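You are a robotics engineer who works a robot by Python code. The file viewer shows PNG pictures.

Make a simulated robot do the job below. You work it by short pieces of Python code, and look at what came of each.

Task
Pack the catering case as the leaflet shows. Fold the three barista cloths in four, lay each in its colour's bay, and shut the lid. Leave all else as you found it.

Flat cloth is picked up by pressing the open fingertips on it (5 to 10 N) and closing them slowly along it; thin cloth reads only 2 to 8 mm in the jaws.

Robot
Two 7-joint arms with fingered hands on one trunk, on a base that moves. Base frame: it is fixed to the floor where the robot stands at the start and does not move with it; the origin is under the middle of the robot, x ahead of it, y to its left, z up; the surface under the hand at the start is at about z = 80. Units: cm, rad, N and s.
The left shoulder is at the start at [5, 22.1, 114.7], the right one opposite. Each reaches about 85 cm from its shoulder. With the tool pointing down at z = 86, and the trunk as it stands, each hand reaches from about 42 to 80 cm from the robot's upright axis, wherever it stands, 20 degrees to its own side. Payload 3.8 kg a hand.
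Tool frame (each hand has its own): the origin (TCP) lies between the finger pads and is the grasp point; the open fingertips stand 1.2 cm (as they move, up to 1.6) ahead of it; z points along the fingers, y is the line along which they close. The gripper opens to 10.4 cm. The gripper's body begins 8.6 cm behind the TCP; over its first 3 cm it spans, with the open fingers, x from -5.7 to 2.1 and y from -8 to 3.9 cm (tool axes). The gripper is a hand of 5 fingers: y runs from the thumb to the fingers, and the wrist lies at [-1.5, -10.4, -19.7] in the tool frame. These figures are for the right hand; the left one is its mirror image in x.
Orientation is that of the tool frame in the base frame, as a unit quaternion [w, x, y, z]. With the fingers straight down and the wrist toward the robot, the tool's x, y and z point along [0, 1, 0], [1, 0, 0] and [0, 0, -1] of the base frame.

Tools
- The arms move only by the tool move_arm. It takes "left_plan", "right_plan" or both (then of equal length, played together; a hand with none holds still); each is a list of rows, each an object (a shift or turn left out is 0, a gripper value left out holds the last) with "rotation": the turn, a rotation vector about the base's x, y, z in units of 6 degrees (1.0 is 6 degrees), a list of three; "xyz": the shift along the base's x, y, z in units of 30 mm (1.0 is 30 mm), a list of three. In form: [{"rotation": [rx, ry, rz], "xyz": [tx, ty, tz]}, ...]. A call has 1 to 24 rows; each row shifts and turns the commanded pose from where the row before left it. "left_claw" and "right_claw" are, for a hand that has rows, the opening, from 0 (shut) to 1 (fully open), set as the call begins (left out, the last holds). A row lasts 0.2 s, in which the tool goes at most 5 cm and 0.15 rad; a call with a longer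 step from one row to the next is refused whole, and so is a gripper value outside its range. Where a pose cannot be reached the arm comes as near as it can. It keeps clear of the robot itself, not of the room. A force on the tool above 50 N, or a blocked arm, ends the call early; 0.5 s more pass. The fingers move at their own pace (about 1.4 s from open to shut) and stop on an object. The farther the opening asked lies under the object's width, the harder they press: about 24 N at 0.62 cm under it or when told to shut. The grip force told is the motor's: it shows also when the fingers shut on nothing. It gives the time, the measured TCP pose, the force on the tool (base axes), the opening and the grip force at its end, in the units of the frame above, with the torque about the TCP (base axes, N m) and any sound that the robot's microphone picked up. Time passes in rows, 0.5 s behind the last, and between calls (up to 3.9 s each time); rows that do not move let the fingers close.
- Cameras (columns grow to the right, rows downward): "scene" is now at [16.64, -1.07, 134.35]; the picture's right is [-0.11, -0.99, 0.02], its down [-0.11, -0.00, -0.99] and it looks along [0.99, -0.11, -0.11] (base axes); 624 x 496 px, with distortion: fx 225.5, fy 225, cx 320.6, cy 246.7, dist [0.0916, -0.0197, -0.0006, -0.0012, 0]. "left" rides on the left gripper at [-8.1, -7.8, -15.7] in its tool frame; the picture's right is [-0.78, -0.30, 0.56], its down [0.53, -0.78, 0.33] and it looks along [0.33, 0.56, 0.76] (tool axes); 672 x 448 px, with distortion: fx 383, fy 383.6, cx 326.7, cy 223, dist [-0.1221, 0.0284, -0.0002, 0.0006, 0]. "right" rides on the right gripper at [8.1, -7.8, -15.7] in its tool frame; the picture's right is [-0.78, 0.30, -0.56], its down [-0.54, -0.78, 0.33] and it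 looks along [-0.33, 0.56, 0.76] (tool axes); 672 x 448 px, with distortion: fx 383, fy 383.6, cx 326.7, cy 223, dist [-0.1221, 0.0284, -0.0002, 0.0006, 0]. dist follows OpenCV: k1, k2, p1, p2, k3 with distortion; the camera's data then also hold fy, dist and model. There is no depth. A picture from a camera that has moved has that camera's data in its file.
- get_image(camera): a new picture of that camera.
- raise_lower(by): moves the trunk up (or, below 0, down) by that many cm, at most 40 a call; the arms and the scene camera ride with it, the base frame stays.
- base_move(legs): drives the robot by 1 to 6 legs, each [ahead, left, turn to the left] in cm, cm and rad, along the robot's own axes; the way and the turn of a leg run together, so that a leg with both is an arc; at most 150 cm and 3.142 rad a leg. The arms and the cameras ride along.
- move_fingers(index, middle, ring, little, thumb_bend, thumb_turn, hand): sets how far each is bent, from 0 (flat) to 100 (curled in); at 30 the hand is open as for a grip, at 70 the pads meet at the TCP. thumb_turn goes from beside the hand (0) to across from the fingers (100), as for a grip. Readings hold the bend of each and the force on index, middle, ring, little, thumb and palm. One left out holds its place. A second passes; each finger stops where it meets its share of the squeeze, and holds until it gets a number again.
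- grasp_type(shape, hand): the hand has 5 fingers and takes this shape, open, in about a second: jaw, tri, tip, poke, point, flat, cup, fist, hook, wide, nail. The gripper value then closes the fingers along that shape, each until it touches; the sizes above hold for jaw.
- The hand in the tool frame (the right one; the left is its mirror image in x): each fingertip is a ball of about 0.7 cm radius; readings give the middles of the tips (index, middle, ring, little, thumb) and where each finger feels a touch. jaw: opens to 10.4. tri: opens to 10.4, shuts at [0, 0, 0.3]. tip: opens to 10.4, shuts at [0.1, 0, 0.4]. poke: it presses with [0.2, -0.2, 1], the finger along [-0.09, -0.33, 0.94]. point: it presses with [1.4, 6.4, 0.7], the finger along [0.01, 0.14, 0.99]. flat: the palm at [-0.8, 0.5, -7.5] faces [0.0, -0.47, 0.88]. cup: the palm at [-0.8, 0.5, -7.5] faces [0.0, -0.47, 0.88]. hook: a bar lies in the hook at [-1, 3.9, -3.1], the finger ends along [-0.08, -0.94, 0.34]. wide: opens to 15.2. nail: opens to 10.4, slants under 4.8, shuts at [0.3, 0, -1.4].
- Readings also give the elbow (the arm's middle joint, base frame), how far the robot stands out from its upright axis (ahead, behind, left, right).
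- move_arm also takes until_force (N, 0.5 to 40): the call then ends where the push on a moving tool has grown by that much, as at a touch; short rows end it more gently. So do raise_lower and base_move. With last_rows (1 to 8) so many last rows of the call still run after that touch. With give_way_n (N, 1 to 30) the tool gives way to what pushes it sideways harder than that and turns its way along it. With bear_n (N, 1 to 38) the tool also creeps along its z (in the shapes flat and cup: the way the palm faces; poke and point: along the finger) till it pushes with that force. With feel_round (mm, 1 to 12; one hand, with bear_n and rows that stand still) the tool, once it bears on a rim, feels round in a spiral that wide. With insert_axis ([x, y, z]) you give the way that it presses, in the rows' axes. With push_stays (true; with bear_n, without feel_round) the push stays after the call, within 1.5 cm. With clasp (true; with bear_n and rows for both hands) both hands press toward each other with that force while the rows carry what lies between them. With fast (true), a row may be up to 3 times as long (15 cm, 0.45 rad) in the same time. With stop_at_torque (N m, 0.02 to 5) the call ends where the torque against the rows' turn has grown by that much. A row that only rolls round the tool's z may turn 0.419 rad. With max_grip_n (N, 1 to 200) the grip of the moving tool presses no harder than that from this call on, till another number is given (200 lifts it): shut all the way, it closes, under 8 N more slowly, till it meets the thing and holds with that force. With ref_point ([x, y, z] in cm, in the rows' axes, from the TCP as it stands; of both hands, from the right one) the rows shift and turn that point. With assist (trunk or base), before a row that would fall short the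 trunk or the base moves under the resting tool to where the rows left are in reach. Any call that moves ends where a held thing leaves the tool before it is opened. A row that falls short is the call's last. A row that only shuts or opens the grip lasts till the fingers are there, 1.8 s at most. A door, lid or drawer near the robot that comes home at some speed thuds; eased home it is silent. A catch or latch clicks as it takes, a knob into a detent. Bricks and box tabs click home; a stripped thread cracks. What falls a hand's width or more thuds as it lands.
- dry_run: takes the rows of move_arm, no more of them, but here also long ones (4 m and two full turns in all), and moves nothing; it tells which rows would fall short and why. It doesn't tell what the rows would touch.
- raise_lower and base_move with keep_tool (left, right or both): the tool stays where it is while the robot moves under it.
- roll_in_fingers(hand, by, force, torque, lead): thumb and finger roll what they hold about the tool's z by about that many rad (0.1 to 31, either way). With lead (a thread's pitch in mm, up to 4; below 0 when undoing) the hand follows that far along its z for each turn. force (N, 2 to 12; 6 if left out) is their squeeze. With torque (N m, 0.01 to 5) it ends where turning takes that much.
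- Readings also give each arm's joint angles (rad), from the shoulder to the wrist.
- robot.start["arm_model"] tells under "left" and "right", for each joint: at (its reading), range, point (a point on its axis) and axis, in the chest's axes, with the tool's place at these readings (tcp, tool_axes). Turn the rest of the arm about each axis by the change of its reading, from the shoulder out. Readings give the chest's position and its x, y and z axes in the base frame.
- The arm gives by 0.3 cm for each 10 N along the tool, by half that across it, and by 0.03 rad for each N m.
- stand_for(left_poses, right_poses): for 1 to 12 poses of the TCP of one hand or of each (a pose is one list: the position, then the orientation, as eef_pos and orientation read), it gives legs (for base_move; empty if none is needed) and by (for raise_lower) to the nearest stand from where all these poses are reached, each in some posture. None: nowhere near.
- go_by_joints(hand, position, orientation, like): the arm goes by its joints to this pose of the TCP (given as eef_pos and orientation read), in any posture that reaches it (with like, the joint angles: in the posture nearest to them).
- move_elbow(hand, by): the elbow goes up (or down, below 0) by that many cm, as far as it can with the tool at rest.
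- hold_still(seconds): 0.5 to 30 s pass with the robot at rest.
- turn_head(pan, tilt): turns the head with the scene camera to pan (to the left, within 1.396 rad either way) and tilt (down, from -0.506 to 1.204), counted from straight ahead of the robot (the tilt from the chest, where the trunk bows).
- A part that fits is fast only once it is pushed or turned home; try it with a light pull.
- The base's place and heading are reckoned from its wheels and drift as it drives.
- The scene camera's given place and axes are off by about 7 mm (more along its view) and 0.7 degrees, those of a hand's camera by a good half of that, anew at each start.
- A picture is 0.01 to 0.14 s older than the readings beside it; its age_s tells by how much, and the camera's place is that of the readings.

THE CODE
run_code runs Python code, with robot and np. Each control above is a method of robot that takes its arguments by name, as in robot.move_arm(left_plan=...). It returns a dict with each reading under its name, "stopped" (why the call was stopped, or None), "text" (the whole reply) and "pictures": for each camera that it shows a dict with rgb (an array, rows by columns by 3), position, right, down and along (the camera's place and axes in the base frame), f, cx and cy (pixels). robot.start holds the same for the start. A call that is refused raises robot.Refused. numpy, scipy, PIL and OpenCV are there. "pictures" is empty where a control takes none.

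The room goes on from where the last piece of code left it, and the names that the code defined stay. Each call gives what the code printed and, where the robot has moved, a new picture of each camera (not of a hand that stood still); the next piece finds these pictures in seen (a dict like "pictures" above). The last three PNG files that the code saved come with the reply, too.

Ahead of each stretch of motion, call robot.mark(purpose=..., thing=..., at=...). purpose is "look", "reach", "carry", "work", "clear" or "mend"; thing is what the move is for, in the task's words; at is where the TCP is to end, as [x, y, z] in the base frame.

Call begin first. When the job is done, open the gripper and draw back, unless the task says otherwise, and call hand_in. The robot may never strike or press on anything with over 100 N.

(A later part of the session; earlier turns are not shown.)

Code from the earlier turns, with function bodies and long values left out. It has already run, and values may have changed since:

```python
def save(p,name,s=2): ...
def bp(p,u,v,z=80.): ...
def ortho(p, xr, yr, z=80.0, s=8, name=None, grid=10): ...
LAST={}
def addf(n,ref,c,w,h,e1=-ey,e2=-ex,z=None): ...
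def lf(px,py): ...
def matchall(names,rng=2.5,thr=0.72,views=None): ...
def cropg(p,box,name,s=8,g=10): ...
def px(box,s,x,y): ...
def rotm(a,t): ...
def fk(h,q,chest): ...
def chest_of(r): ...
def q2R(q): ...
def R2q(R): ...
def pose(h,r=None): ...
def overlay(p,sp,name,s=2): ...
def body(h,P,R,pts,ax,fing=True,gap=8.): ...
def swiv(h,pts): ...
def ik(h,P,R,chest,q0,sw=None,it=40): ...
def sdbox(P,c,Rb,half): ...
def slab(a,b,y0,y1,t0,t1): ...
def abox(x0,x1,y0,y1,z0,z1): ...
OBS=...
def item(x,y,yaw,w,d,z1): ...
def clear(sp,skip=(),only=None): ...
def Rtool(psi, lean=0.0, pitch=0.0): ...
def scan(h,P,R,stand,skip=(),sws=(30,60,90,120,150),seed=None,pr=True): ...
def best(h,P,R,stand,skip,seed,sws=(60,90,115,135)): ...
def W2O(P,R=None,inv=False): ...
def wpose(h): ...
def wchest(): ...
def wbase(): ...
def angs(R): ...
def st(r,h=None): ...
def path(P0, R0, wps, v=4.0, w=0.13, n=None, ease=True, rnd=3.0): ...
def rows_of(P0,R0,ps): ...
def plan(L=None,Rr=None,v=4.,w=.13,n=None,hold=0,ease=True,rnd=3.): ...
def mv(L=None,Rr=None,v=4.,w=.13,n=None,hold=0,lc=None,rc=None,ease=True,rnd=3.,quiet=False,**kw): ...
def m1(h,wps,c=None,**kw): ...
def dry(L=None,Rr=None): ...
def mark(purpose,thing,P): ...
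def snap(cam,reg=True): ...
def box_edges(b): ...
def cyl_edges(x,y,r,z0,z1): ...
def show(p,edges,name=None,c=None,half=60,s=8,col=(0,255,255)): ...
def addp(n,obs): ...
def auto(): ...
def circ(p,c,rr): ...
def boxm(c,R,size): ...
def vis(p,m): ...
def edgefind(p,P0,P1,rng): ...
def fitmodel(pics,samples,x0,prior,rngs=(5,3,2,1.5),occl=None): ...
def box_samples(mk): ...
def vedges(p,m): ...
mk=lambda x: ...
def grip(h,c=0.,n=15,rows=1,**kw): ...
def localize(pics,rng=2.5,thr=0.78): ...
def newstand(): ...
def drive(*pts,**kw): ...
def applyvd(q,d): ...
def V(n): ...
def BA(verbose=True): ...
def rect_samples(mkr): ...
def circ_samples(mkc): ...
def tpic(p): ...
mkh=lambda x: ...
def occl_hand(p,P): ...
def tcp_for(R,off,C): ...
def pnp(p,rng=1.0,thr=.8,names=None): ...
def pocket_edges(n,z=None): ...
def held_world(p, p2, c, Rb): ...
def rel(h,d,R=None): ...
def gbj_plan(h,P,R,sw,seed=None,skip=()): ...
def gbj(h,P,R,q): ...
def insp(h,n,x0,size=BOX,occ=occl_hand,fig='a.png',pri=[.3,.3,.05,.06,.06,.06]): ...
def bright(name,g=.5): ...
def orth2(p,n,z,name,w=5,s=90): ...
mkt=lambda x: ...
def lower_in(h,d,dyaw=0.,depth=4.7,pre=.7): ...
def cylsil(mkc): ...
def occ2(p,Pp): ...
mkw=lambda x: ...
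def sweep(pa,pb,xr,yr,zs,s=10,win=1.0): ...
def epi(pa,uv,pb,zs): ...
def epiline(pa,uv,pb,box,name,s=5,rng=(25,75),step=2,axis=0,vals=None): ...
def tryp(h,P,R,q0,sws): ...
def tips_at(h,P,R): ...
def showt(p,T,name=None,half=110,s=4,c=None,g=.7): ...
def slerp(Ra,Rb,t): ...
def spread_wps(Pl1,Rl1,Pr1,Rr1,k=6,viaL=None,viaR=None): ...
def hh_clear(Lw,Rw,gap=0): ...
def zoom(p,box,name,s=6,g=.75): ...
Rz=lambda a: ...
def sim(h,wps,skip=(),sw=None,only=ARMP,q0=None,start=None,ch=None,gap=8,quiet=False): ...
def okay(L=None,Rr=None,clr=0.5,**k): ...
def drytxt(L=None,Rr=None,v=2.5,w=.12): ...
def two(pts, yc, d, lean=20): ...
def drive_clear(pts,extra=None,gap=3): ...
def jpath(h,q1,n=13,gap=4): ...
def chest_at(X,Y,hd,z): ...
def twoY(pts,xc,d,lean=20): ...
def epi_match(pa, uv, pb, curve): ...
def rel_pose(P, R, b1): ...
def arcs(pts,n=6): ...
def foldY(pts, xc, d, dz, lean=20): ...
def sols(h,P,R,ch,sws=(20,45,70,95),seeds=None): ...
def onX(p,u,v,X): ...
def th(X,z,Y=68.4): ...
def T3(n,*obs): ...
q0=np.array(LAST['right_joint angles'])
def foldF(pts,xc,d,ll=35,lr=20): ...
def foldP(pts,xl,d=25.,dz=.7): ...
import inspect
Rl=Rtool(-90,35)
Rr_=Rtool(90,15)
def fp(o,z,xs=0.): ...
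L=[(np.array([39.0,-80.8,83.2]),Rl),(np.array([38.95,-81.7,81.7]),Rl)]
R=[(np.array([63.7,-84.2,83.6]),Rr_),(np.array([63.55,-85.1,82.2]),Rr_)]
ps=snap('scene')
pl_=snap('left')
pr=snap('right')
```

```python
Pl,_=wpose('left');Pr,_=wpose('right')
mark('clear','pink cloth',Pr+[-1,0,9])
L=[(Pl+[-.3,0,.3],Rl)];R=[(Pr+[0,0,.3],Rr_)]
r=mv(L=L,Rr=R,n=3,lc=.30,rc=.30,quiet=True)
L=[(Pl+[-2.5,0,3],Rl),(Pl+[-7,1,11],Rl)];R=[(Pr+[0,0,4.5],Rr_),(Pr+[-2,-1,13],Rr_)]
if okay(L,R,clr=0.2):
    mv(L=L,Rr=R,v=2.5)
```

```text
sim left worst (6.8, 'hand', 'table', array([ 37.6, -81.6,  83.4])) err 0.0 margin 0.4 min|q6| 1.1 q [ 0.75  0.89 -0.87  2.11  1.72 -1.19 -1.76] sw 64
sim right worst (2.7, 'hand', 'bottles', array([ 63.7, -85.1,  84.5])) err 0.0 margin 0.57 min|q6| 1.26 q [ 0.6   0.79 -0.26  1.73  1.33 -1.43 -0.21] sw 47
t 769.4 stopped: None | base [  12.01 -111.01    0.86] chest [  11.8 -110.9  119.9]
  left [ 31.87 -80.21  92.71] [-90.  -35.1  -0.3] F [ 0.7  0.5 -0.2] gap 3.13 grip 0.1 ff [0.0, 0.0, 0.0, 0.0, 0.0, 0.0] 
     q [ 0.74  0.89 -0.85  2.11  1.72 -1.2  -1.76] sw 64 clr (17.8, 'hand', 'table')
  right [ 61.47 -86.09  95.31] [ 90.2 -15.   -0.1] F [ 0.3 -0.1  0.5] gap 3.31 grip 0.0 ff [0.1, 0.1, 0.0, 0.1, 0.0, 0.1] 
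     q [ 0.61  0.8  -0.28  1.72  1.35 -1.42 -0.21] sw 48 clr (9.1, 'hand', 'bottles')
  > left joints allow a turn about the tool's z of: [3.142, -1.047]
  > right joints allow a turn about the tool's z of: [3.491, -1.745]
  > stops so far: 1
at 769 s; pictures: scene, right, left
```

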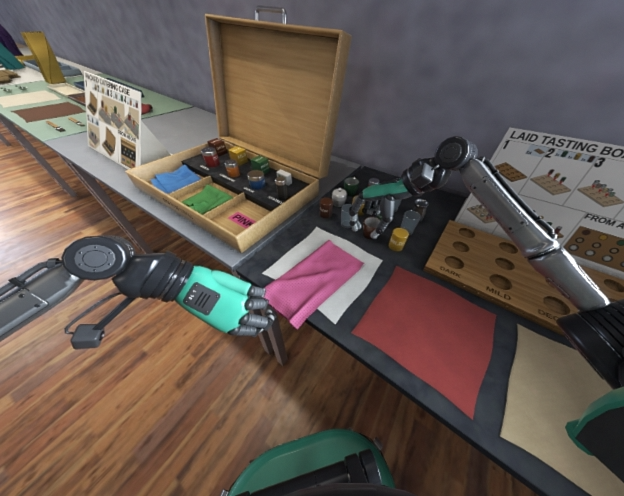

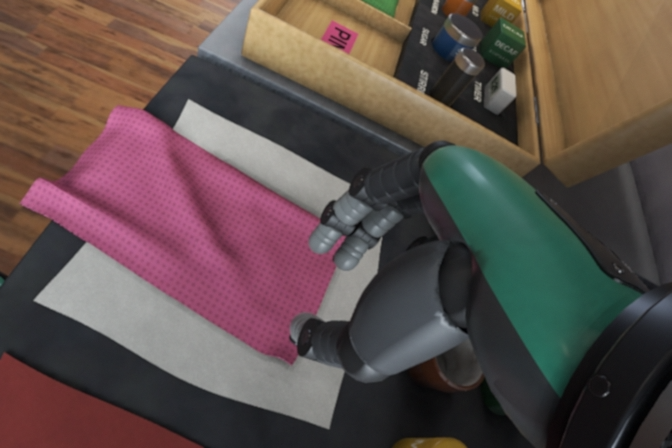

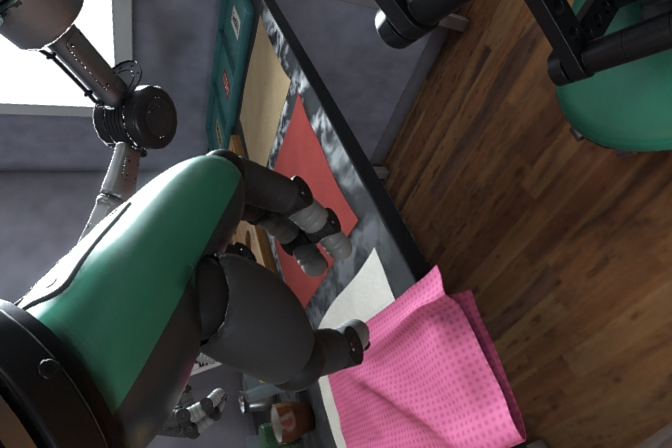

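```python
ps=snap('scene');pl_=snap('left');pr=snap('right')
ortho(pr,(33,73),(-95,-60),80.6,20,'o1.png',5)
ortho(ps,(33,73),(-95,-60),80.6,20,'o2.png',5)
zoom(pl_,(380,240,560,448),'a.png',5)
```

```text
at 769 s; pictures: o1.png, o2.png, a.png
```

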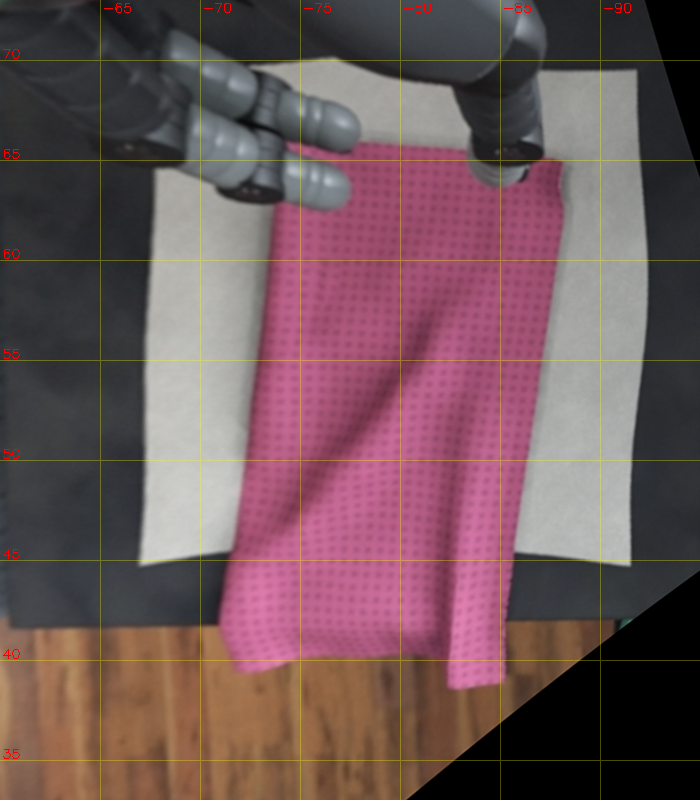

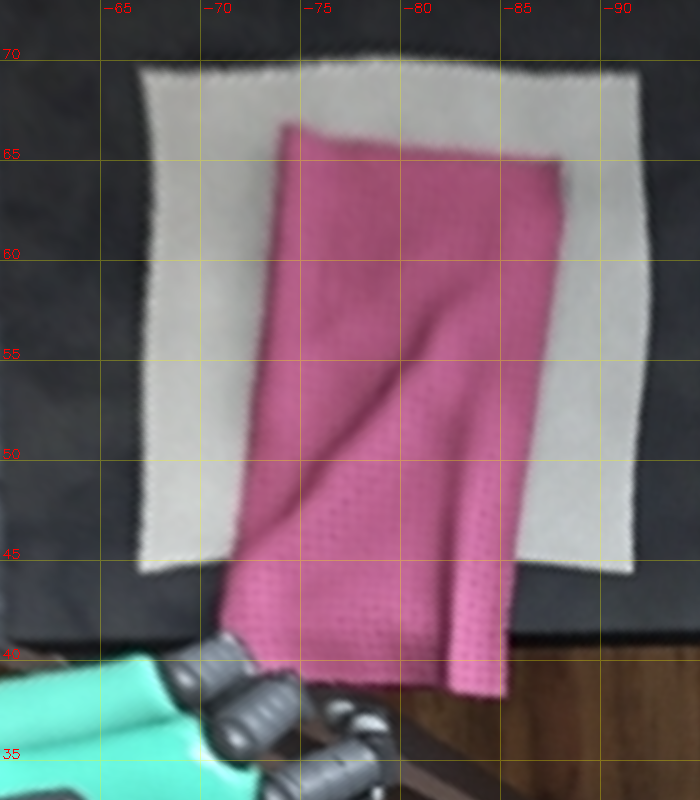

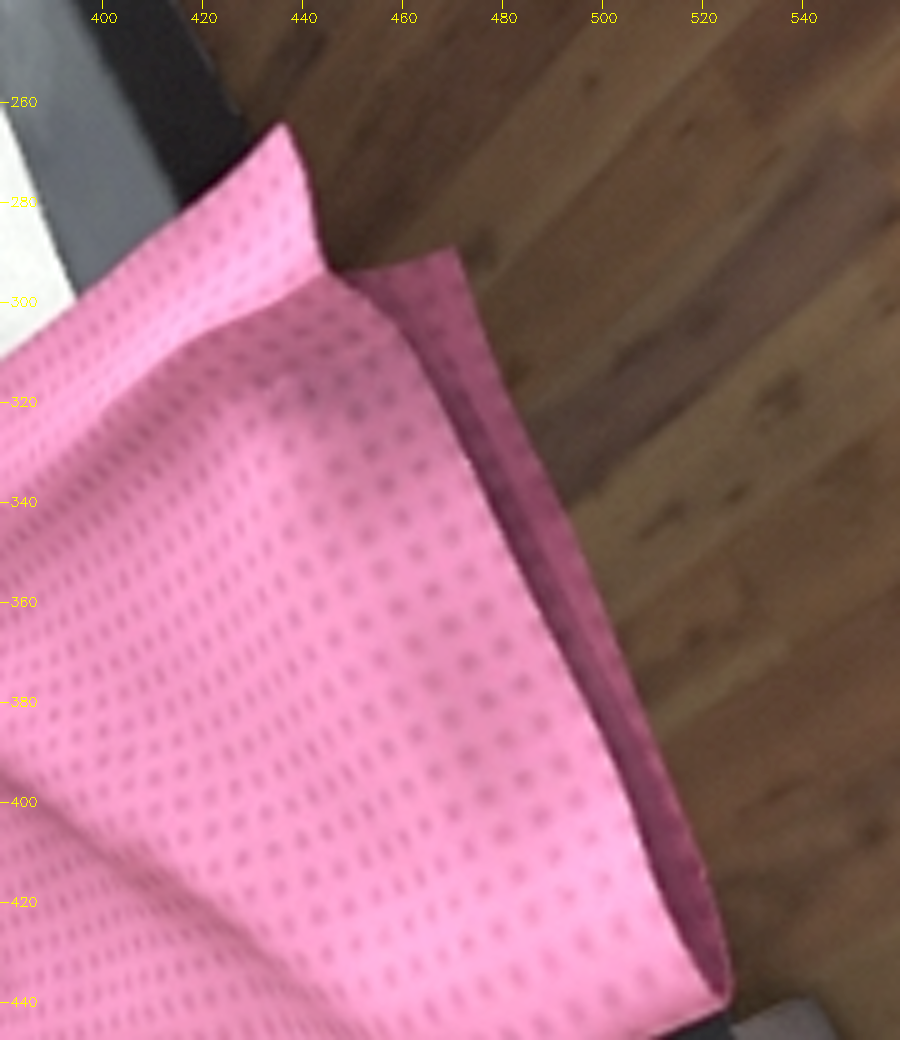

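```python
ch=wchest()
for psi in (-5,-15,-25):
  for P in ([33,-77,80.8],[40.2,-77.6,80.8]):
    print(psi,P)
    s=sols('left',np.array(P,float),Rtool(psi,0,85),ch)
    print(s if not isinstance(s,list) else '\n'.join(str(x) for x in s[:5]))
print(OBS.keys() if hasattr(OBS,'keys') else OBS)
```

```text
-5 [33, -77, 80.8]
    20 [-0.05  0.21 -0.25  1.25 -0.48  1.3   0.69]
    20 [-0.05  0.21 -0.25  1.25  2.66 -1.3  -2.45]
    45 [ 0.07  0.45 -0.64  1.25 -0.05  1.24  0.45]
    70 [ 0.31  0.62 -1.11  1.25 -2.75 -1.28 -2.94]
    70 [ 0.31  0.62 -1.11  1.25  0.39  1.28  0.2 ]
    95 [ 0.64  0.67 -1.65  1.25  0.8   1.42  0.  ]
(20, array([-0.05,  0.21, -0.25,  1.25, -0.48,  1.3 ,  0.69]))
(20, array([-0.05,  0.21, -0.25,  1.25,  2.66, -1.3 , -2.45]))
(45, array([ 0.07,  0.45, -0.64,  1.25, -0.05,  1.24,  0.45]))
(70, array([ 0.31,  0.62, -1.11,  1.25, -2.75, -1.28, -2.94]))
(70, array([ 0.31,  0.62, -1.11,  1.25,  0.39,  1.28,  0.2 ]))
-5 [40.2, -77.6, 80.8]
    20 [ 0.14  0.18 -0.47  1.09 -0.33  1.22  0.56]
    20 [ 0.14  0.18 -0.48  1.09  2.81 -1.22 -2.58]
    45 [ 0.29  0.37 -0.88  1.09  0.13  1.19  0.33]
    70 [ 0.52  0.47 -1.33  1.08 -2.58 -1.27 -3.  ]
    70 [ 0.53  0.47 -1.35  1.09  0.59  1.27  0.12]
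    95 [ 0.79  0.47 -1.83  1.09  1.    1.42 -0.03]
(20, array([ 0.14,  0.18, -0.47,  1.09, -0.33,  1.22,  0.56]))
(20, array([ 0.14,  0.18, -0.48,  1.09,  2.81, -1.22, -2.58]))
(45, array([ 0.29,  0.37, -0.88,  1.09,  0.13,  1.19,  0.33]))
(70, array([ 0.52,  0.47, -1.33,  1.08, -2.58, -1.27, -3.  ]))
(70, array([ 0.53,  0.47, -1.35,  1.09,  0.59,  1.27,  0.12]))
-15 [33, -77, 80.8]
    20 [ 0.05  0.19 -0.21  1.14 -0.62  1.45  0.85]
    20 [ 0.05  0.19 -0.21  1.14  2.53 -1.45 -2.29]
    45 [ 0.15  0.42 -0.6   1.14 -0.2   1.36  0.65]
    70 [ 0.36  0.58 -1.07  1.14  0.22  1.36  0.42]
    95 [ 0.65  0.64 -1.6   1.14 -2.51 -1.45 -2.92]
    95 [ 0.65  0.64 -1.6   1.14  0.63  1.45  0.22]
(20, array([ 0.05,  0.19, -0.21,  1.14, -0.62,  1.45,  0.85]))
(20, array([ 0.05,  0.19, -0.21,  1.14,  2.53, -1.45, -2.29]))
(45, array([ 0.15,  0.42, -0.6 ,  1.14, -0.2 ,  1.36,  0.65]))
(70, array([ 0.36,  0.58, -1.07,  1.14,  0.22,  1.36,  0.42]))
(95, array([ 0.65,  0.64, -1.6 ,  1.14, -2.51, -1.45, -2.92]))
-15 [40.2, -77.6, 80.8]
    20 [ 0.24  0.15 -0.42  0.96 -0.49  1.36  0.74]
    20 [ 0.24  0.15 -0.42  0.96  2.65 -1.36 -2.41]
    45 [ 0.36  0.32 -0.83  0.96 -0.06  1.31  0.55]
    70 [ 0.56  0.43 -1.29  0.96 -2.76 -1.34 -2.78]
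    70 [ 0.56  0.43 -1.29  0.96  0.39  1.34  0.36]
    95 [ 0.79  0.43 -1.77  0.96 -2.33 -1.45 -2.94]
    95 [ 0.79  0.43 -1.77  0.96  0.81  1.45  0.2 ]
(20, array([ 0.24,  0.15, -0.42,  0.96, -0.49,  1.36,  0.74]))
(20, array([ 0.24,  0.15, -0.42,  0.96,  2.65, -1.36, -2.41]))
(45, array([ 0.36,  0.32, -0.83,  0.96, -0.06,  1.31,  0.55]))
(70, array([ 0.56,  0.43, -1.29,  0.96, -2.76, -1.34, -2.78]))
(70, array([ 0.56,  0.43, -1.29,  0.96,  0.39,  1.34,  0.36]))
-25 [33, -77, 80.8]
    20 [ 0.18  0.18 -0.21  0.99 -0.71  1.6   0.96]
    20 [ 0.18  0.18 -0.21  0.99  2.43 -1.6  -2.18]
    45 [ 0.27  0.38 -0.61  0.99 -0.31  1.5   0.79]
    45 [ 0.27  0.38 -0.61  0.99  2.83 -1.5  -2.35]
    70 [ 0.45  0.53 -1.07  0.99  0.09  1.48  0.6 ]
    95 [ 0.69  0.58 -1.58  0.99 -2.65 -1.54 -2.73]
    95 [ 0.69  0.58 -1.58  0.99  0.49  1.54  0.41]
(20, array([ 0.18,  0.18, -0.21,  0.99, -0.71,  1.6 ,  0.96]))
(20, array([ 0.18,  0.18, -0.21,  0.99,  2.43, -1.6 , -2.18]))
(45, array([ 0.27,  0.38, -0.61,  0.99, -0.31,  1.5 ,  0.79]))
(45, array([ 0.27,  0.38, -0.61,  0.99,  2.83, -1.5 , -2.35]))
(70, array([ 0.45,  0.53, -1.07,  0.99,  0.09,  1.48,  0.6 ]))
-25 [40.2, -77.6, 80.8]
    20 [ 0.37  0.11 -0.4   0.76 -0.61  1.54  0.85]
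    20 [ 0.37  0.11 -0.4   0.76  2.53 -1.54 -2.29]
    45 [ 0.47  0.25 -0.82  0.76 -0.19  1.48  0.71]
    70 [ 0.64  0.34 -1.31  0.77 -2.86 -1.48 -2.6 ]
    70 [ 0.63  0.34 -1.27  0.76  0.23  1.48  0.56]
    95 [ 0.81  0.35 -1.73  0.76 -2.49 -1.55 -2.72]
    95 [ 0.81  0.35 -1.73  0.76  0.65  1.55  0.42]
(20, array([ 0.37,  0.11, -0.4 ,  0.76, -0.61,  1.54,  0.85]))
(20, array([ 0.37,  0.11, -0.4 ,  0.76,  2.53, -1.54, -2.29]))
(45, array([ 0.47,  0.25, -0.82,  0.76, -0.19,  1.48,  0.71]))
(70, array([ 0.64,  0.34, -1.31,  0.77, -2.86, -1.48, -2.6 ]))
(70, array([ 0.63,  0.34, -1.27,  0.76,  0.23,  1.48,  0.56]))
dict_keys(['table', 'leaflet', 'lbase', 'lidback', 'lidL', 'lidR', 'lidT', 'lidB', 'cF', 'cB', 'cL', 'cR', 'ins', 'wall', 'div1', 'div2', 'floor', 'yellow', 'trayC', 'trayB', 'wallR', 'board', 'bottles', 'teal'])
at 769 s; pictures: none, as the robot has not moved
```

```python
print([j['range'] for j in robot.start['arm_model']['left']['joints']] if 'joints' in robot.start['arm_model']['left'] else robot.start['arm_model']['left'].keys())
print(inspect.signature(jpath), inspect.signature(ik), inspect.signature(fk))
print(LAST.keys())
```

```text
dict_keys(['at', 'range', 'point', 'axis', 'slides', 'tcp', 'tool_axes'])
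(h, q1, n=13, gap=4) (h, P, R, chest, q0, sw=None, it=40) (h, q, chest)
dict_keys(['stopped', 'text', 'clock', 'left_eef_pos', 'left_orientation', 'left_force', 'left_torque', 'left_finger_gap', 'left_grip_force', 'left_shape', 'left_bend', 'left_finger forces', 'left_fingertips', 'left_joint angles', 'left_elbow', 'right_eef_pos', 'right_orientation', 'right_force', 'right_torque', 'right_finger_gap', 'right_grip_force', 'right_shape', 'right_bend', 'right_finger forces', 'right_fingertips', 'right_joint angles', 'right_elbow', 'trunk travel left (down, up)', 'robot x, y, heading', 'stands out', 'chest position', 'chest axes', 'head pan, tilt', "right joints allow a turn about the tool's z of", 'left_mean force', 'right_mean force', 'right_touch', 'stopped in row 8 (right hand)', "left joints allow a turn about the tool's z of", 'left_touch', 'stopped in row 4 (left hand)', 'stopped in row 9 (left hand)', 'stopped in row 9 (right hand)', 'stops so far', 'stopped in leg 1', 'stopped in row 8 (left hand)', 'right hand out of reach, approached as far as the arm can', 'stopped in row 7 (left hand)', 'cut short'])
at 769 s; pictures: none, as the robot has not moved
```

```python
print(robot.start['arm_model']['left']['range'])
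ch=wchest()
Ppre=np.array([31.5,-76.6,81.0]);Rpin=Rtool(-6,0,85)
out=ik('left',Ppre,Rpin,ch,np.array([0.07,0.45,-0.64,1.25,-0.05,1.24,0.45]),sw=55)
print(out)
qpre=out[0]
print(jpath('left',qpre))
```

```text
[[-1.15192, 2.96706], [-0.40143, 2.56563], [-2.56563, 2.56563], [0.03491, 2.51327], [-2.86234, 2.86234], [-2.00713, 2.00713], [-3.00197, 3.00197]]
(array([ 0.39, -0.4 ,  1.12,  0.92, -1.78,  2.01,  0.95]), np.float64(3.9626824873149404), np.float64(0.05853074181729512))
[ 31.9 -80.2  92.9] dev 0.0 (13.5, 'fing', 'table') other 24.8 maxY -63.8
[ 40.2 -69.9  98.4] dev 14.4 (16.4, 'thumb', 'cF') other 20.5 maxY -61.1
[ 43.7 -59.1 106.3] dev 27.7 (19.0, 'thumb', 'cR') other 25.3 maxY -56.2
[ 42.1 -49.3 114.1] dev 38.8 (24.3, 'cam', 'cF') other 35.1 maxY -47.1
[ 37.  -41.9 119.7] dev 47.0 (24.5, 'cam', 'cF') other 39.0 maxY -40.0
[ 30.7 -37.4 122.1] dev 51.8 (25.2, 'cam', 'cF') other 42.8 maxY -35.5
[ 25.6 -35.6 121.2] dev 53.3 (24.8, 'cam', 'cF') other 43.6 maxY -33.6
[ 23.  -35.8 117.3] dev 51.5 (23.2, 'cam', 'table') other 42.8 maxY -33.6
[ 23.3 -37.8 110.6] dev 46.8 (19.1, 'cam', 'table') other 42.0 maxY -35.4
[ 25.6 -42.  101.7] dev 39.3 (16.3, 'cam', 'table') other 41.2 maxY -39.6
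[ 28.7 -49.3  91.8] dev 28.4 (13.3, 'thumb', 'table') other 40.4 maxY -47.2
[ 31.5 -60.4  83.2] dev 14.7 (6.6, 'thumb', 'table') other 36.4 maxY -56.7
[ 32.7 -74.1  78.2] dev 0.0 (4.7, 'fing', 'table') other 31.1 maxY -65.8
None
at 769 s; pictures: none, as the robot has not moved
```

```python
S=sols('left',Ppre,Rpin,ch,sws=(35,55))
for sw,q in S:
    print(sw,q); jpath('left',q)
```

```text
35 [-0.03  0.36 -0.41  1.27 -0.29  1.28  0.61]
    35 [-0.03  0.36 -0.4   1.27  2.86 -1.28 -2.53]
    55 [ 0.1   0.54 -0.73  1.27  0.06  1.26  0.41]
35 [-0.03  0.36 -0.41  1.27 -0.29  1.28  0.61]
[ 31.9 -80.2  92.9] dev 0.0 (13.5, 'fing', 'table') other 24.8 maxY -63.8
[ 36.2 -75.9  91.7] dev 5.7 (10.6, 'fing', 'table') other 21.2 maxY -63.3
[ 39.3 -71.3  90.9] dev 10.9 (9.6, 'thumb', 'table') other 20.7 maxY -62.2
[ 41.3 -66.9  90.4] dev 15.4 (8.7, 'thumb', 'table') other 21.8 maxY -61.2
[ 42.3 -63.   90. ] dev 18.9 (6.7, 'thumb', 'cR') other 23.7 maxY -60.5
[ 42.5 -60.   89.8] dev 21.4 (4.8, 'thumb', 'cF') other 26.1 maxY -57.3
[ 42.  -58.2  89.6] dev 22.7 (4.4, 'thumb', 'cF') other 28.2 maxY -55.2
[ 41.  -57.7  89.3] dev 22.6 (4.8, 'thumb', 'cF') other 29.7 maxY -54.6
[ 39.8 -58.7  88.6] dev 21.0 (5.3, 'thumb', 'table') other 30.3 maxY -55.4
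[ 38.4 -61.3  87.4] dev 17.9 (4.1, 'thumb', 'table') other 29.8 maxY -57.6
[ 36.6 -65.2  85.7] dev 13.2 (3.2, 'thumb', 'table') other 29.0 maxY -61.1
[ 34.4 -70.4  83.5] dev 7.2 (3.8, 'thumb', 'table') other 28.8 maxY -65.3
[ 31.5 -76.6  81. ] dev 0.0 (6.5, 'thumb', 'table') other 30.3 maxY -67.7
35 [-0.03  0.36 -0.4   1.27  2.86 -1.28 -2.53]
[ 31.9 -80.2  92.9] dev 0.0 (13.5, 'fing', 'table') other 24.8 maxY -63.8
[ 32.5 -81.2  92.3] dev 1.3 (12.5, 'thumb', 'table') other 24.3 maxY -63.7
[ 33.  -82.1  91.8] dev 2.4 (11.6, 'thumb', 'table') other 23.8 maxY -62.8
[ 33.6 -82.7  91.5] dev 3.3 (10.7, 'thumb', 'table') other 23.4 maxY -62.2
[ 34.1 -83.1  91.2] dev 3.9 (9.9, 'thumb', 'table') other 22.9 maxY -61.9
[ 34.5 -83.2  90.9] dev 4.3 (9.2, 'thumb', 'table') other 22.6 maxY -61.8
[ 34.9 -82.9  90.4] dev 4.4 (8.5, 'thumb', 'table') other 22.4 maxY -61.7
[ 35.1 -82.3  89.8] dev 4.3 (7.6, 'thumb', 'table') other 22.4 maxY -61.6
[ 35.1 -81.4  88.9] dev 4.0 (6.7, 'thumb', 'table') other 22.9 maxY -61.8
[ 34.8 -80.3  87.6] dev 3.4 (5.7, 'thumb', 'table') other 23.9 maxY -62.5
[ 34.1 -79.1  85.9] dev 2.6 (4.9, 'thumb', 'table') other 25.5 maxY -63.7
[ 33.1 -77.8  83.7] dev 1.5 (5.0, 'thumb', 'table') other 27.6 maxY -65.4
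[ 31.5 -76.6  81. ] dev 0.0 (6.5, 'thumb', 'table') other 30.3 maxY -67.7
55 [ 0.1   0.54 -0.73  1.27  0.06  1.26  0.41]
[ 31.9 -80.2  92.9] dev 0.0 (13.5, 'fing', 'table') other 24.8 maxY -63.8
[ 35.6 -76.4  91.1] dev 4.8 (10.2, 'fing', 'table') other 21.5 maxY -63.4
[ 38.3 -72.5  89.5] dev 9.2 (8.4, 'thumb', 'table') other 21.0 maxY -62.4
[ 40.2 -68.7  88.2] dev 12.9 (6.6, 'thumb', 'table') other 21.8 maxY -61.6
[ 41.2 -65.4  87.1] dev 15.8 (5.2, 'thumb', 'table') other 23.1 maxY -61.1
[ 41.6 -62.7  86.3] dev 17.9 (4.0, 'thumb', 'table') other 25.0 maxY -60.0
[ 41.5 -61.1  85.7] dev 19.0 (3.0, 'thumb', 'table') other 26.8 maxY -58.0
[ 40.9 -60.6  85.2] dev 19.0 (2.2, 'thumb', 'table') other 28.1 maxY -57.3
[ 39.9 -61.4  84.7] dev 17.8 (1.5, 'thumb', 'table') other 28.8 maxY -57.8
[ 38.6 -63.5  84.1] dev 15.2 (1.2, 'thumb', 'table') other 28.8 maxY -59.7
[ 36.9 -66.9  83.3] dev 11.3 (1.8, 'thumb', 'table') other 28.4 maxY -62.6
[ 34.6 -71.3  82.2] dev 6.2 (3.7, 'thumb', 'table') other 28.6 maxY -65.6
[ 31.5 -76.6  81. ] dev 0.0 (6.5, 'thumb', 'table') other 30.3 maxY -67.5
at 769 s; pictures: none, as the robot has not moved
```

```python
edge=41.6
Lw=[(np.array([30.5,-78,87.]),slerp(wpose('left')[1],Rpin,.55)),(Ppre,Rpin),(np.array([40.3,-77.6,80.8]),Rpin)]
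lift=[(np.array([edge+1,-77.8,85]),Rtool(-6,0,75)),(np.array([edge+4,-78.1,93]),Rtool(-6,0,50)),(np.array([edge+7,-78.4,102]),Rtool(-6,0,22)),(np.array([edge+5,-78,110]),Rtool(-2,0,0)),(np.array([27,-72,110]),Rtool(29,0,0))]
print(drytxt(L=Lw+lift))
for sw in (10,25):
    sim('left',Lw+lift,sw=sw)
q0=S[2][1]
for sw in (35,55):
    sim('left',Lw[2:]+lift,q0=q0,start=(Ppre,Rpin),sw=sw)
for P,R in lift[2:]:
    print(P); sols('left',P,R,ch,sws=(25,50,75))
```

```text
Traceback (most recent call last):
  File "code280", line 4, in <module>
    print(drytxt(L=Lw+lift))
          ~~~~~~^^^^^^^^^^^
  File "code117", line 3, in drytxt
    pl_,_=plan(L,Rr,v=v,w=w);t=robot.dry_run(**pl_)['text'];return t.split('\n')[0] if 'every row' in t else t.split('fingertips')[0]
                               ~~~~~~~~~~~~~^^^^^^^
Refused: the rows must be a list of 1 to 24 entries
at 769 s; pictures: none, as the robot has not moved
```

```python
print(drytxt(L=Lw,v=4,w=.14))
print(drytxt(L=Lw+lift,v=8,w=.3))
for sw in (10,25):
    sim('left',Lw+lift,sw=sw)
q0=S[2][1]
for sw in (35,55):
    sim('left',Lw[2:]+lift,q0=q0,start=(Ppre,Rpin),sw=sw)
for P,R in lift[2:]:
    print(P); sols('left',P,R,ch,sws=(25,50,75))
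```

```text
every row is in reach
every row is in reach
sim left worst (2.6, 'hand', 'table', array([ 40.3, -77.6,  81.4])) err 2.45 margin 0.0 min|q6| 0.63 q [ 0.67  0.38 -0.18  2.43  0.74 -2.01  0.37] sw 25
sim left worst (2.6, 'hand', 'table', array([ 40.3, -77.6,  81.4])) err 1.22 margin 0.0 min|q6| 0.43 q [ 0.78  0.5  -0.27  2.4   0.86 -2.01  0.5 ] sw 34
sim left worst (2.6, 'hand', 'table', array([ 40.7, -77.6,  81.8])) err 5.28 margin 0.0 min|q6| 0.31 q [ 0.48  0.08 -0.1   2.5  -2.79  2.01  3.  ] sw 7
sim left worst (2.6, 'hand', 'table', array([ 40.7, -77.6,  81.8])) err 6.96 margin 0.0 min|q6| 0.05 q [ 0.51  0.17 -0.09  2.48 -2.68  2.01  3.  ] sw 11
[ 48.6 -78.4 102. ]
    25 [ 0.67  0.18 -0.58  1.96  0.72 -1.27 -0.11]
    50 [ 0.93  0.46 -0.88  1.96 -2.25  1.02 -2.99]
    50 [ 0.93  0.46 -0.88  1.96  0.89 -1.02  0.15]
    75 [ 1.33  0.64 -1.31  1.96 -2.15  0.74 -2.73]
    75 [ 1.33  0.64 -1.31  1.96  0.99 -0.74  0.41]
[ 46.6 -78.  110. ]
    25 [ 1.05 -0.02 -0.54  1.76  0.71 -1.86  0.05]
    50 [ 1.27  0.25 -0.83  1.76 -2.1   1.61 -2.89]
    50 [ 1.27  0.25 -0.83  1.76  1.04 -1.61  0.26]
    75 [ 1.59  0.44 -1.2   1.76 -1.81  1.32 -2.77]
    75 [ 1.59  0.44 -1.2   1.76  1.33 -1.32  0.37]
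[ 27 -72 110]
    50 [ 0.96  0.72 -0.45  2.37 -2.1   1.89 -2.46]
    50 [ 0.96  0.72 -0.45  2.37  1.04 -1.9   0.68]
    75 [ 1.38  1.05 -0.9   2.37 -1.86  1.54 -2.31]
    75 [ 1.38  1.06 -0.9   2.37  1.28 -1.54  0.84]
at 769 s; pictures: scene
```

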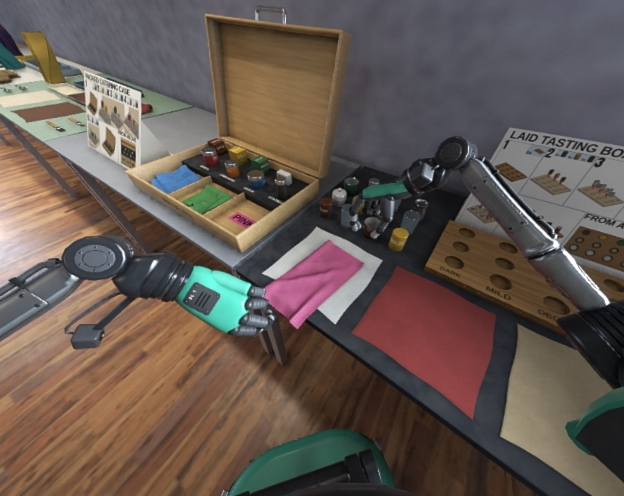

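```python
Ppre=np.array([33.3,-76.8,80.4])
Lw=[(np.array([31.0,-78,86.]),slerp(wpose('left')[1],Rpin,.6)),(Ppre,Rpin)]
print(drytxt(L=Lw,v=3,w=.12))
if 'every row' in drytxt(L=Lw,v=3,w=.12):
    mark('reach','pink cloth',[40.3,-77.6,80.8])
    mv(L=Lw,v=3,w=.12,lc=.47)
```

```text
every row is in reach
t 773.2 stopped: None | base [  12.01 -111.02    0.86] chest [  11.8 -110.9  119.9]
  left [ 33.21 -76.92  80.34] [-2.1  0.4 85.3] F [-0.9 -0.7 -0.6] gap 4.76 grip 0.2 ff [0.0, 0.1, 0.0, 0.0, 0.1, 0.0] 
     q [-0.04  0.12 -0.15  1.2   2.52 -1.37 -2.37] sw 12 clr (8.5, 'hand', 'table')
  > left joints allow a turn about the tool's z of: [1.047, -2.269]
  > stops so far: 1
at 773 s; pictures: scene, left
```

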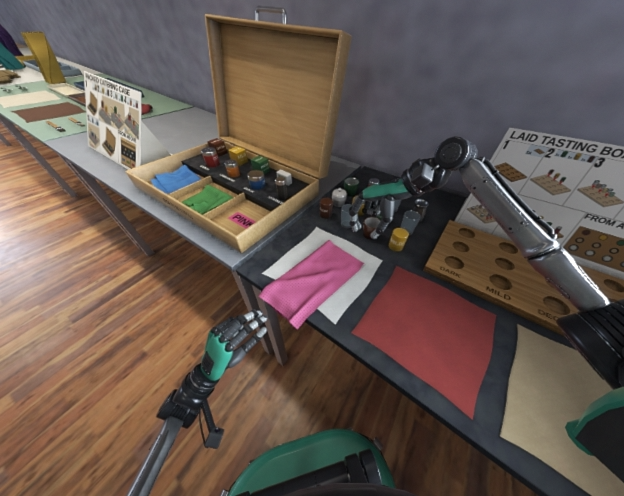

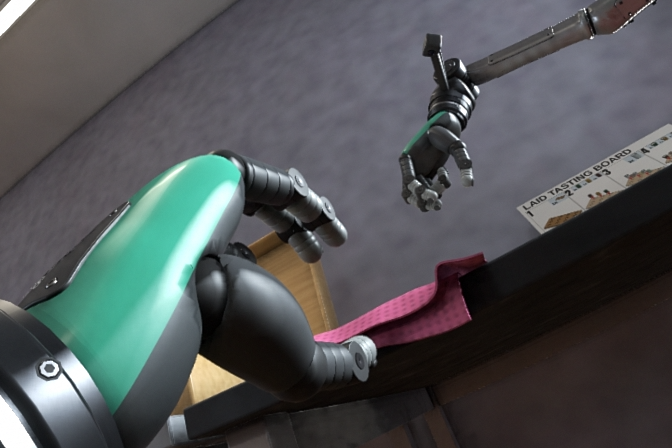

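```python
ps=snap('scene');pl_=snap('left');pr=snap('right')
zoom(pl_,(300,235,520,385),'a.png',6)
zoom(ps,(245,270,325,340),'b.png',12)
for nm,(u,v) in {'lowcorner':(471,320)}.items(): print(nm,onX(pl_,u,v,39.2))
print(LAST['left_fingertips'])
```

```text
lowcorner [ 39.2 -82.6  77. ]
[[-0.94, 3.15, 0.39], [0.87, 3.25, 0.39], [2.42, -0.68, -5.47], [3.61, -0.89, -6.16], [-0.02, -3.21, 0.35]]
at 773 s; pictures: a.png, b.png
```

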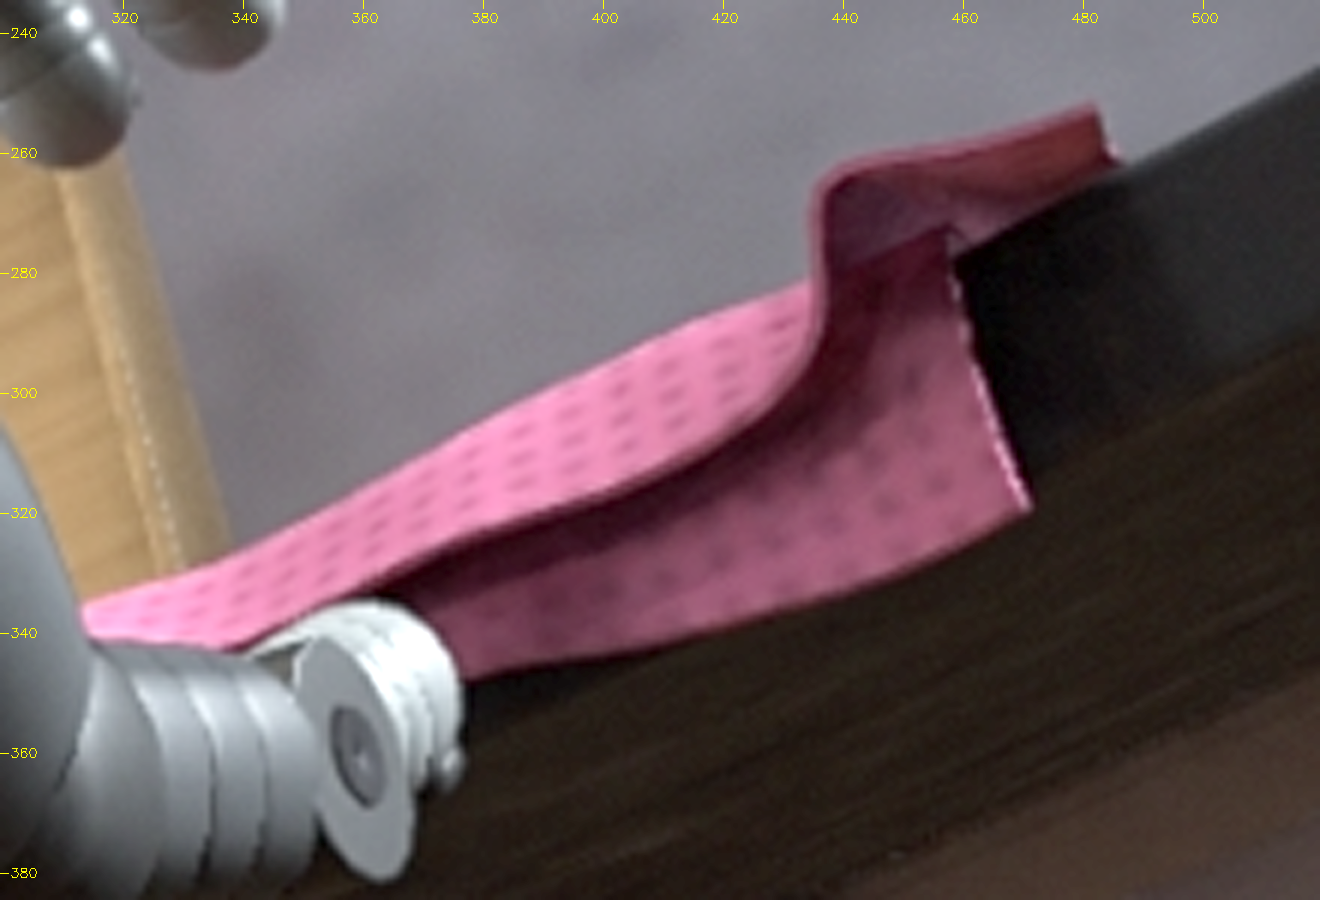

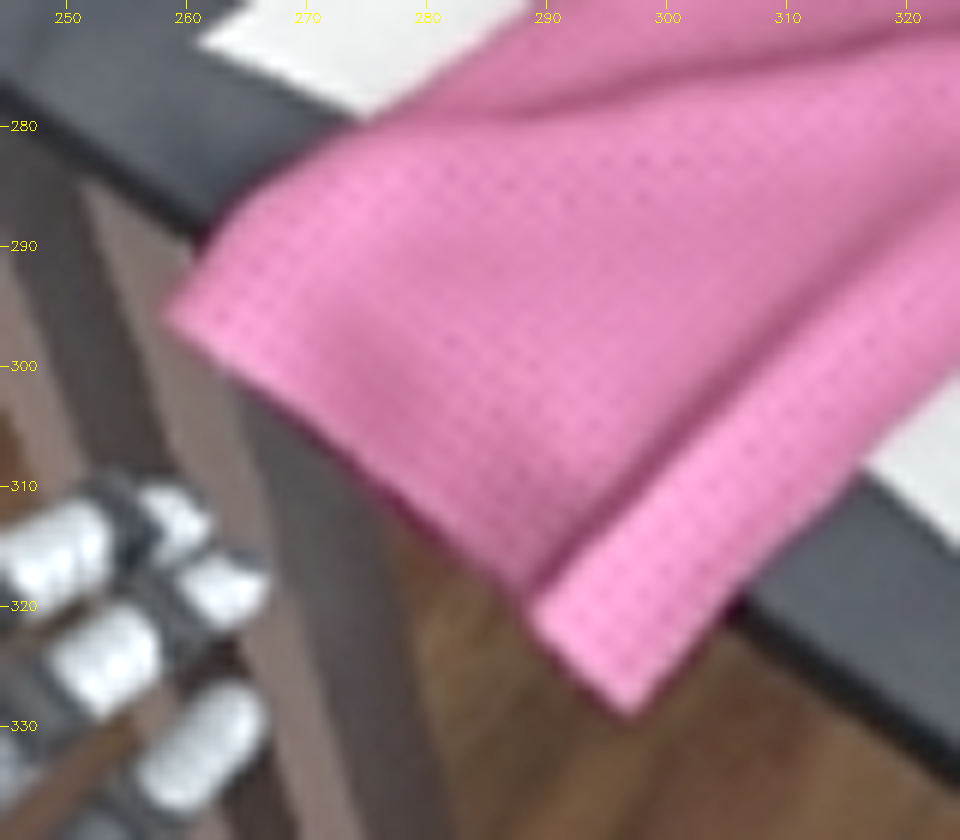

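```python
print(pl_['name'])
n=int(pl_['name'][1:])
pl0=None
for k in range(n-1,n-8,-1):
    try:
        pl0=V('L%d'%k);break
    except Exception as e: pass
print(pl0['name'],pl0['position'])
low=[(470.5,289.5),(477,308),(484,324),(494,344),(503,366),(512,389),(520,410),(526,433)]
top=[(437,264.5),(442,280),(445,294),(460,307),(470,325),(480,346),(490,365),(500,386),(507,406),(513,423),(523,440)]
T3('lowc',(pl_,471,320),(pl0,470.5,289.5))
T3('topc',(pl_,482,252),(pl0,437,264.5))
for uv in [(450,329),(425,337),(400,343),(377,348)]: print('low',epi_match(pl_,uv,pl0,low))
for uv in [(420,309),(400,317),(380,324),(360,333),(340,342)]: print('top',epi_match(pl_,uv,pl0,top))
# table edge: top & bottom as seen from the left camera
for uv in [(487,262),(520,245.5)]: print('edge top',[np.round(onX(pl_,*uv,X),2) for X in (41,41.5,42)])
for uv in [(475,314),(520,292)]: print('edge bot',[np.round(onX(pl_,*uv,X),2) for X in (41,41.5,42)])
```

```text
L336
L333 [ 17.14 -72.61 101.11]
lowc [ 39.1 -82.6  77. ] [[-0.2, 0.2], [-0.1, -0.1]]
topc [ 38.3 -84.9  79.9] [[-0.1, 0.1], [-0.1, -0.0]]
low (array([ 39.3, -81.3,  77.1]), np.float64(0.6), array([476., 304.]))
low (array([ 39.3, -79.9,  77.3]), np.float64(0.6), array([482., 320.]))
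low (array([ 39.2, -78.4,  77.6]), np.float64(0.1), array([490., 336.]))
low (array([ 39.1, -77.1,  77.9]), np.float64(0.5), array([497., 352.]))
top (array([ 39.3, -80.3,  78.8]), np.float64(0.0), array([466., 318.]))
top (array([ 39.3, -79. ,  78.9]), np.float64(0.3), array([474., 333.]))
top (array([ 39.2, -77.8,  79.1]), np.float64(0.4), array([481., 348.]))
top (array([ 39.2, -76.4,  79.1]), np.float64(0.4), array([490., 365.]))
top (array([ 39.2, -75. ,  79.2]), np.float64(0.4), array([499., 383.]))
edge top [array([ 41. , -85. ,  79.9]), array([ 41.5, -85.1,  80. ]), array([ 42. , -85.1,  80.2])]
edge top [array([ 41. , -87.2,  79.9]), array([ 41.5, -87.3,  80. ]), array([ 42. , -87.4,  80.1])]
edge bot [array([ 41. , -82.9,  77.5]), array([ 41.5, -82.9,  77.5]), array([ 42. , -82.9,  77.6])]
edge bot [array([ 41. , -85.8,  77.4]), array([ 41.5, -85.8,  77.5]), array([ 42. , -85.9,  77.6])]
at 773 s; pictures: none, as the robot has not moved
```

```python
Lw=[(np.array([37.2,-77.3,79.75]),Rpin),(np.array([40.1,-77.6,79.8]),Rpin),(np.array([40.1,-77.6,80.8]),Rpin)]
t=drytxt(L=Lw,v=1.2);print(t)
if 'every row' in t:
    mv(L=Lw,v=1.2,rnd=.6,hold=1,until_force=5)
```

```text
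every row is in reach
t 777.1 stopped: None | base [  12.01 -111.02    0.86] chest [  11.8 -110.9  119.9]
  left [ 40.02 -77.68  80.81] [-4.8  0.1 84.6] F [-2.1 -0.9 -3.3] gap 5.18 grip 0.2 ff [0.0, 0.0, 0.0, 0.1, 4.1, 0.1] 
     q [ 0.08  0.01 -0.18  1.1   2.45 -1.29 -2.41] sw 1 clr (2.5, 'hand', 'table')
  > left joints allow a turn about the tool's z of: [1.047, -0.873]
  > stops so far: 1
at 777 s; pictures: scene, left
```

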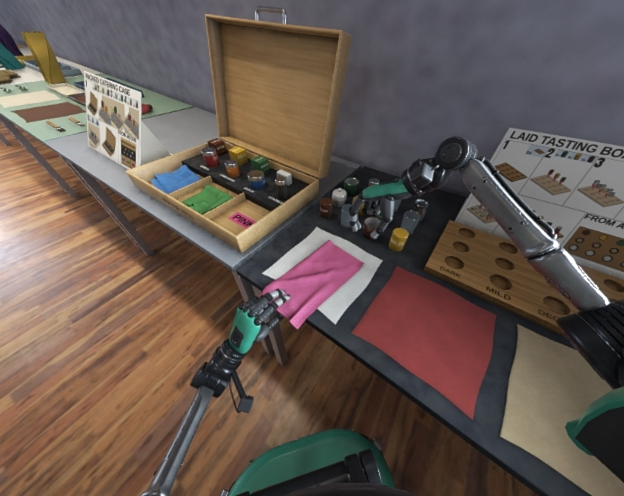

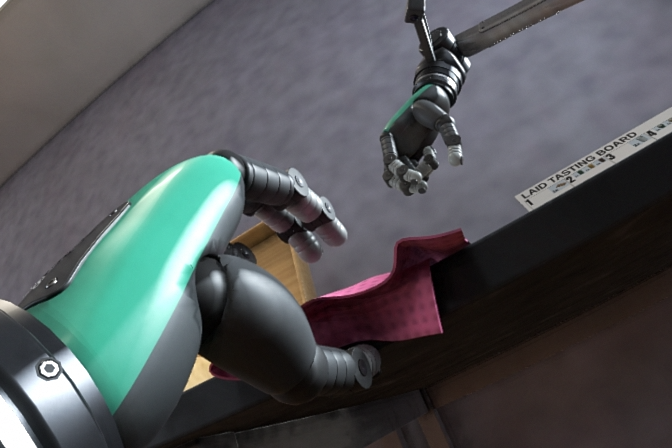

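```python
pl_=snap('left')
zoom(pl_,(270,220,490,410),'a.png',6)
print(LAST['left_fingertips'],LAST['left_touch'])
P,R=wpose('left')
for t in LAST['left_fingertips']: print(np.round(P+R@np.array(t),2))
```

```text
[[-0.94, 3.15, 0.39], [0.87, 3.25, 0.39], [2.42, -0.68, -5.47], [3.61, -0.89, -6.16], [-0.03, -3.74, 0.28]] [None, None, None, None, [0.18, -3.29, 0.8]]
[ 40.61 -78.68  83.91]
[ 40.8  -76.88  84.01]
[ 34.79 -74.71  80.65]
[ 34.2  -73.46  80.5 ]
[ 39.95 -77.71  77.06]
at 777 s; pictures: a.png
```

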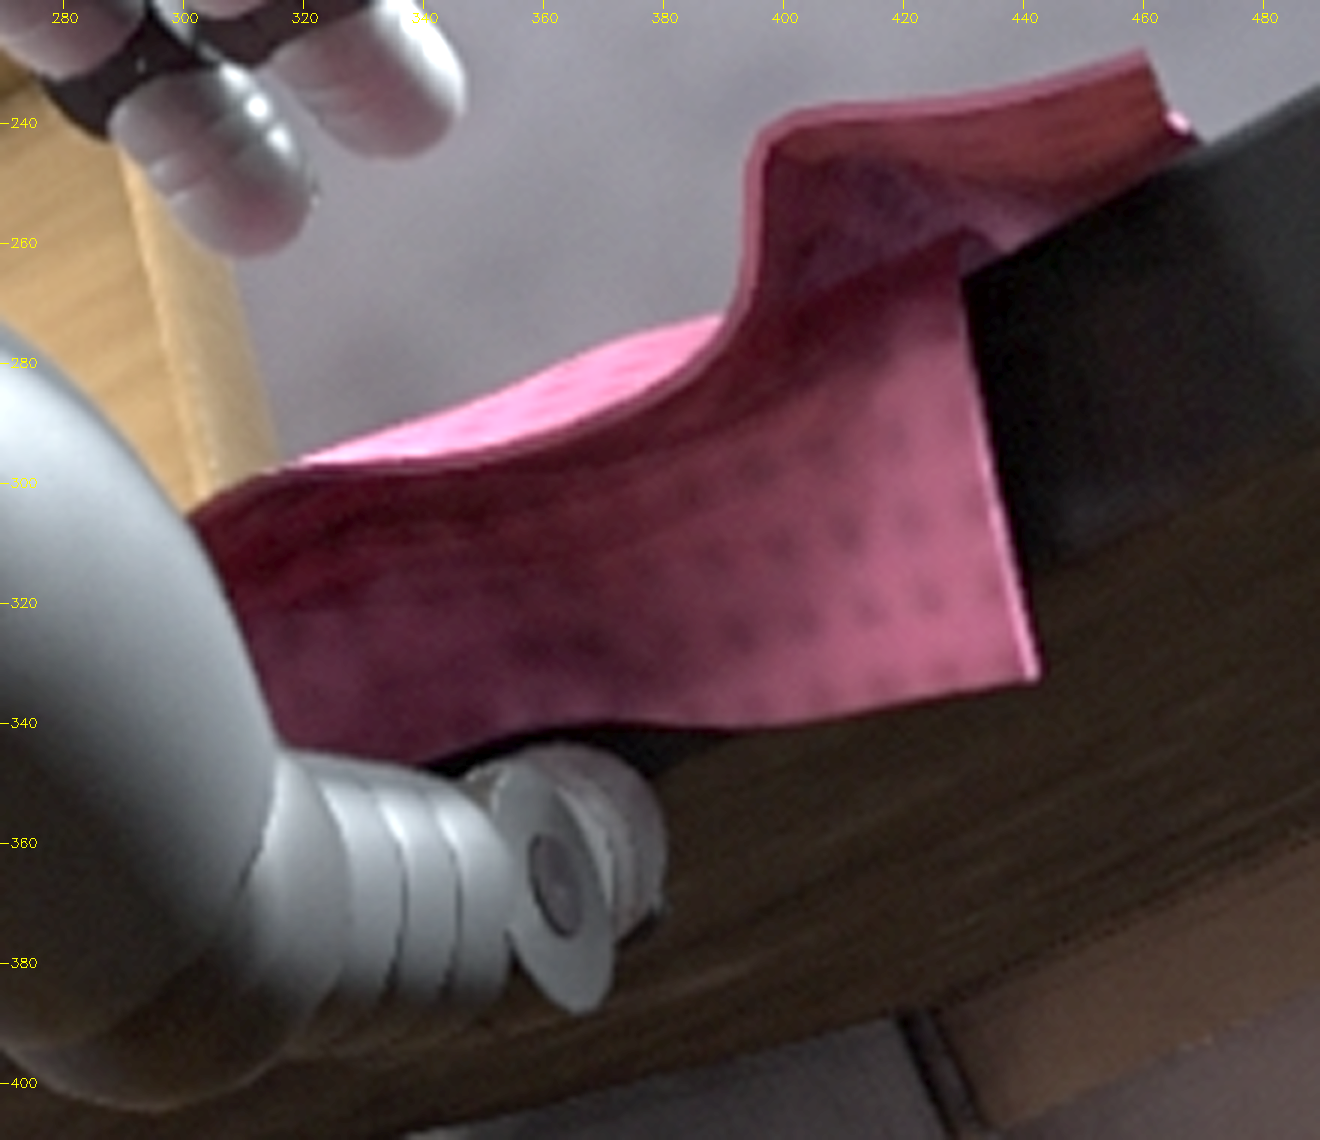

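```python
for uv in [(415,280.5),(405,262),(394,241)]: print(bp(pl0,*uv,79.95))
for uv in [(429,265),(417,241)]: print(bp(pl0,*uv,77.55))
ortho(pl0,(33,53),(-100,-70),79.95,30,'o1.png',2)
```

```text
[ 41.49 -85.39  79.95]
[ 41.57 -87.44  79.95]
[ 41.62 -89.89  79.95]
[ 41.5  -86.79  77.55]
[ 41.38 -89.52  77.55]
at 777 s; pictures: o1.png
```

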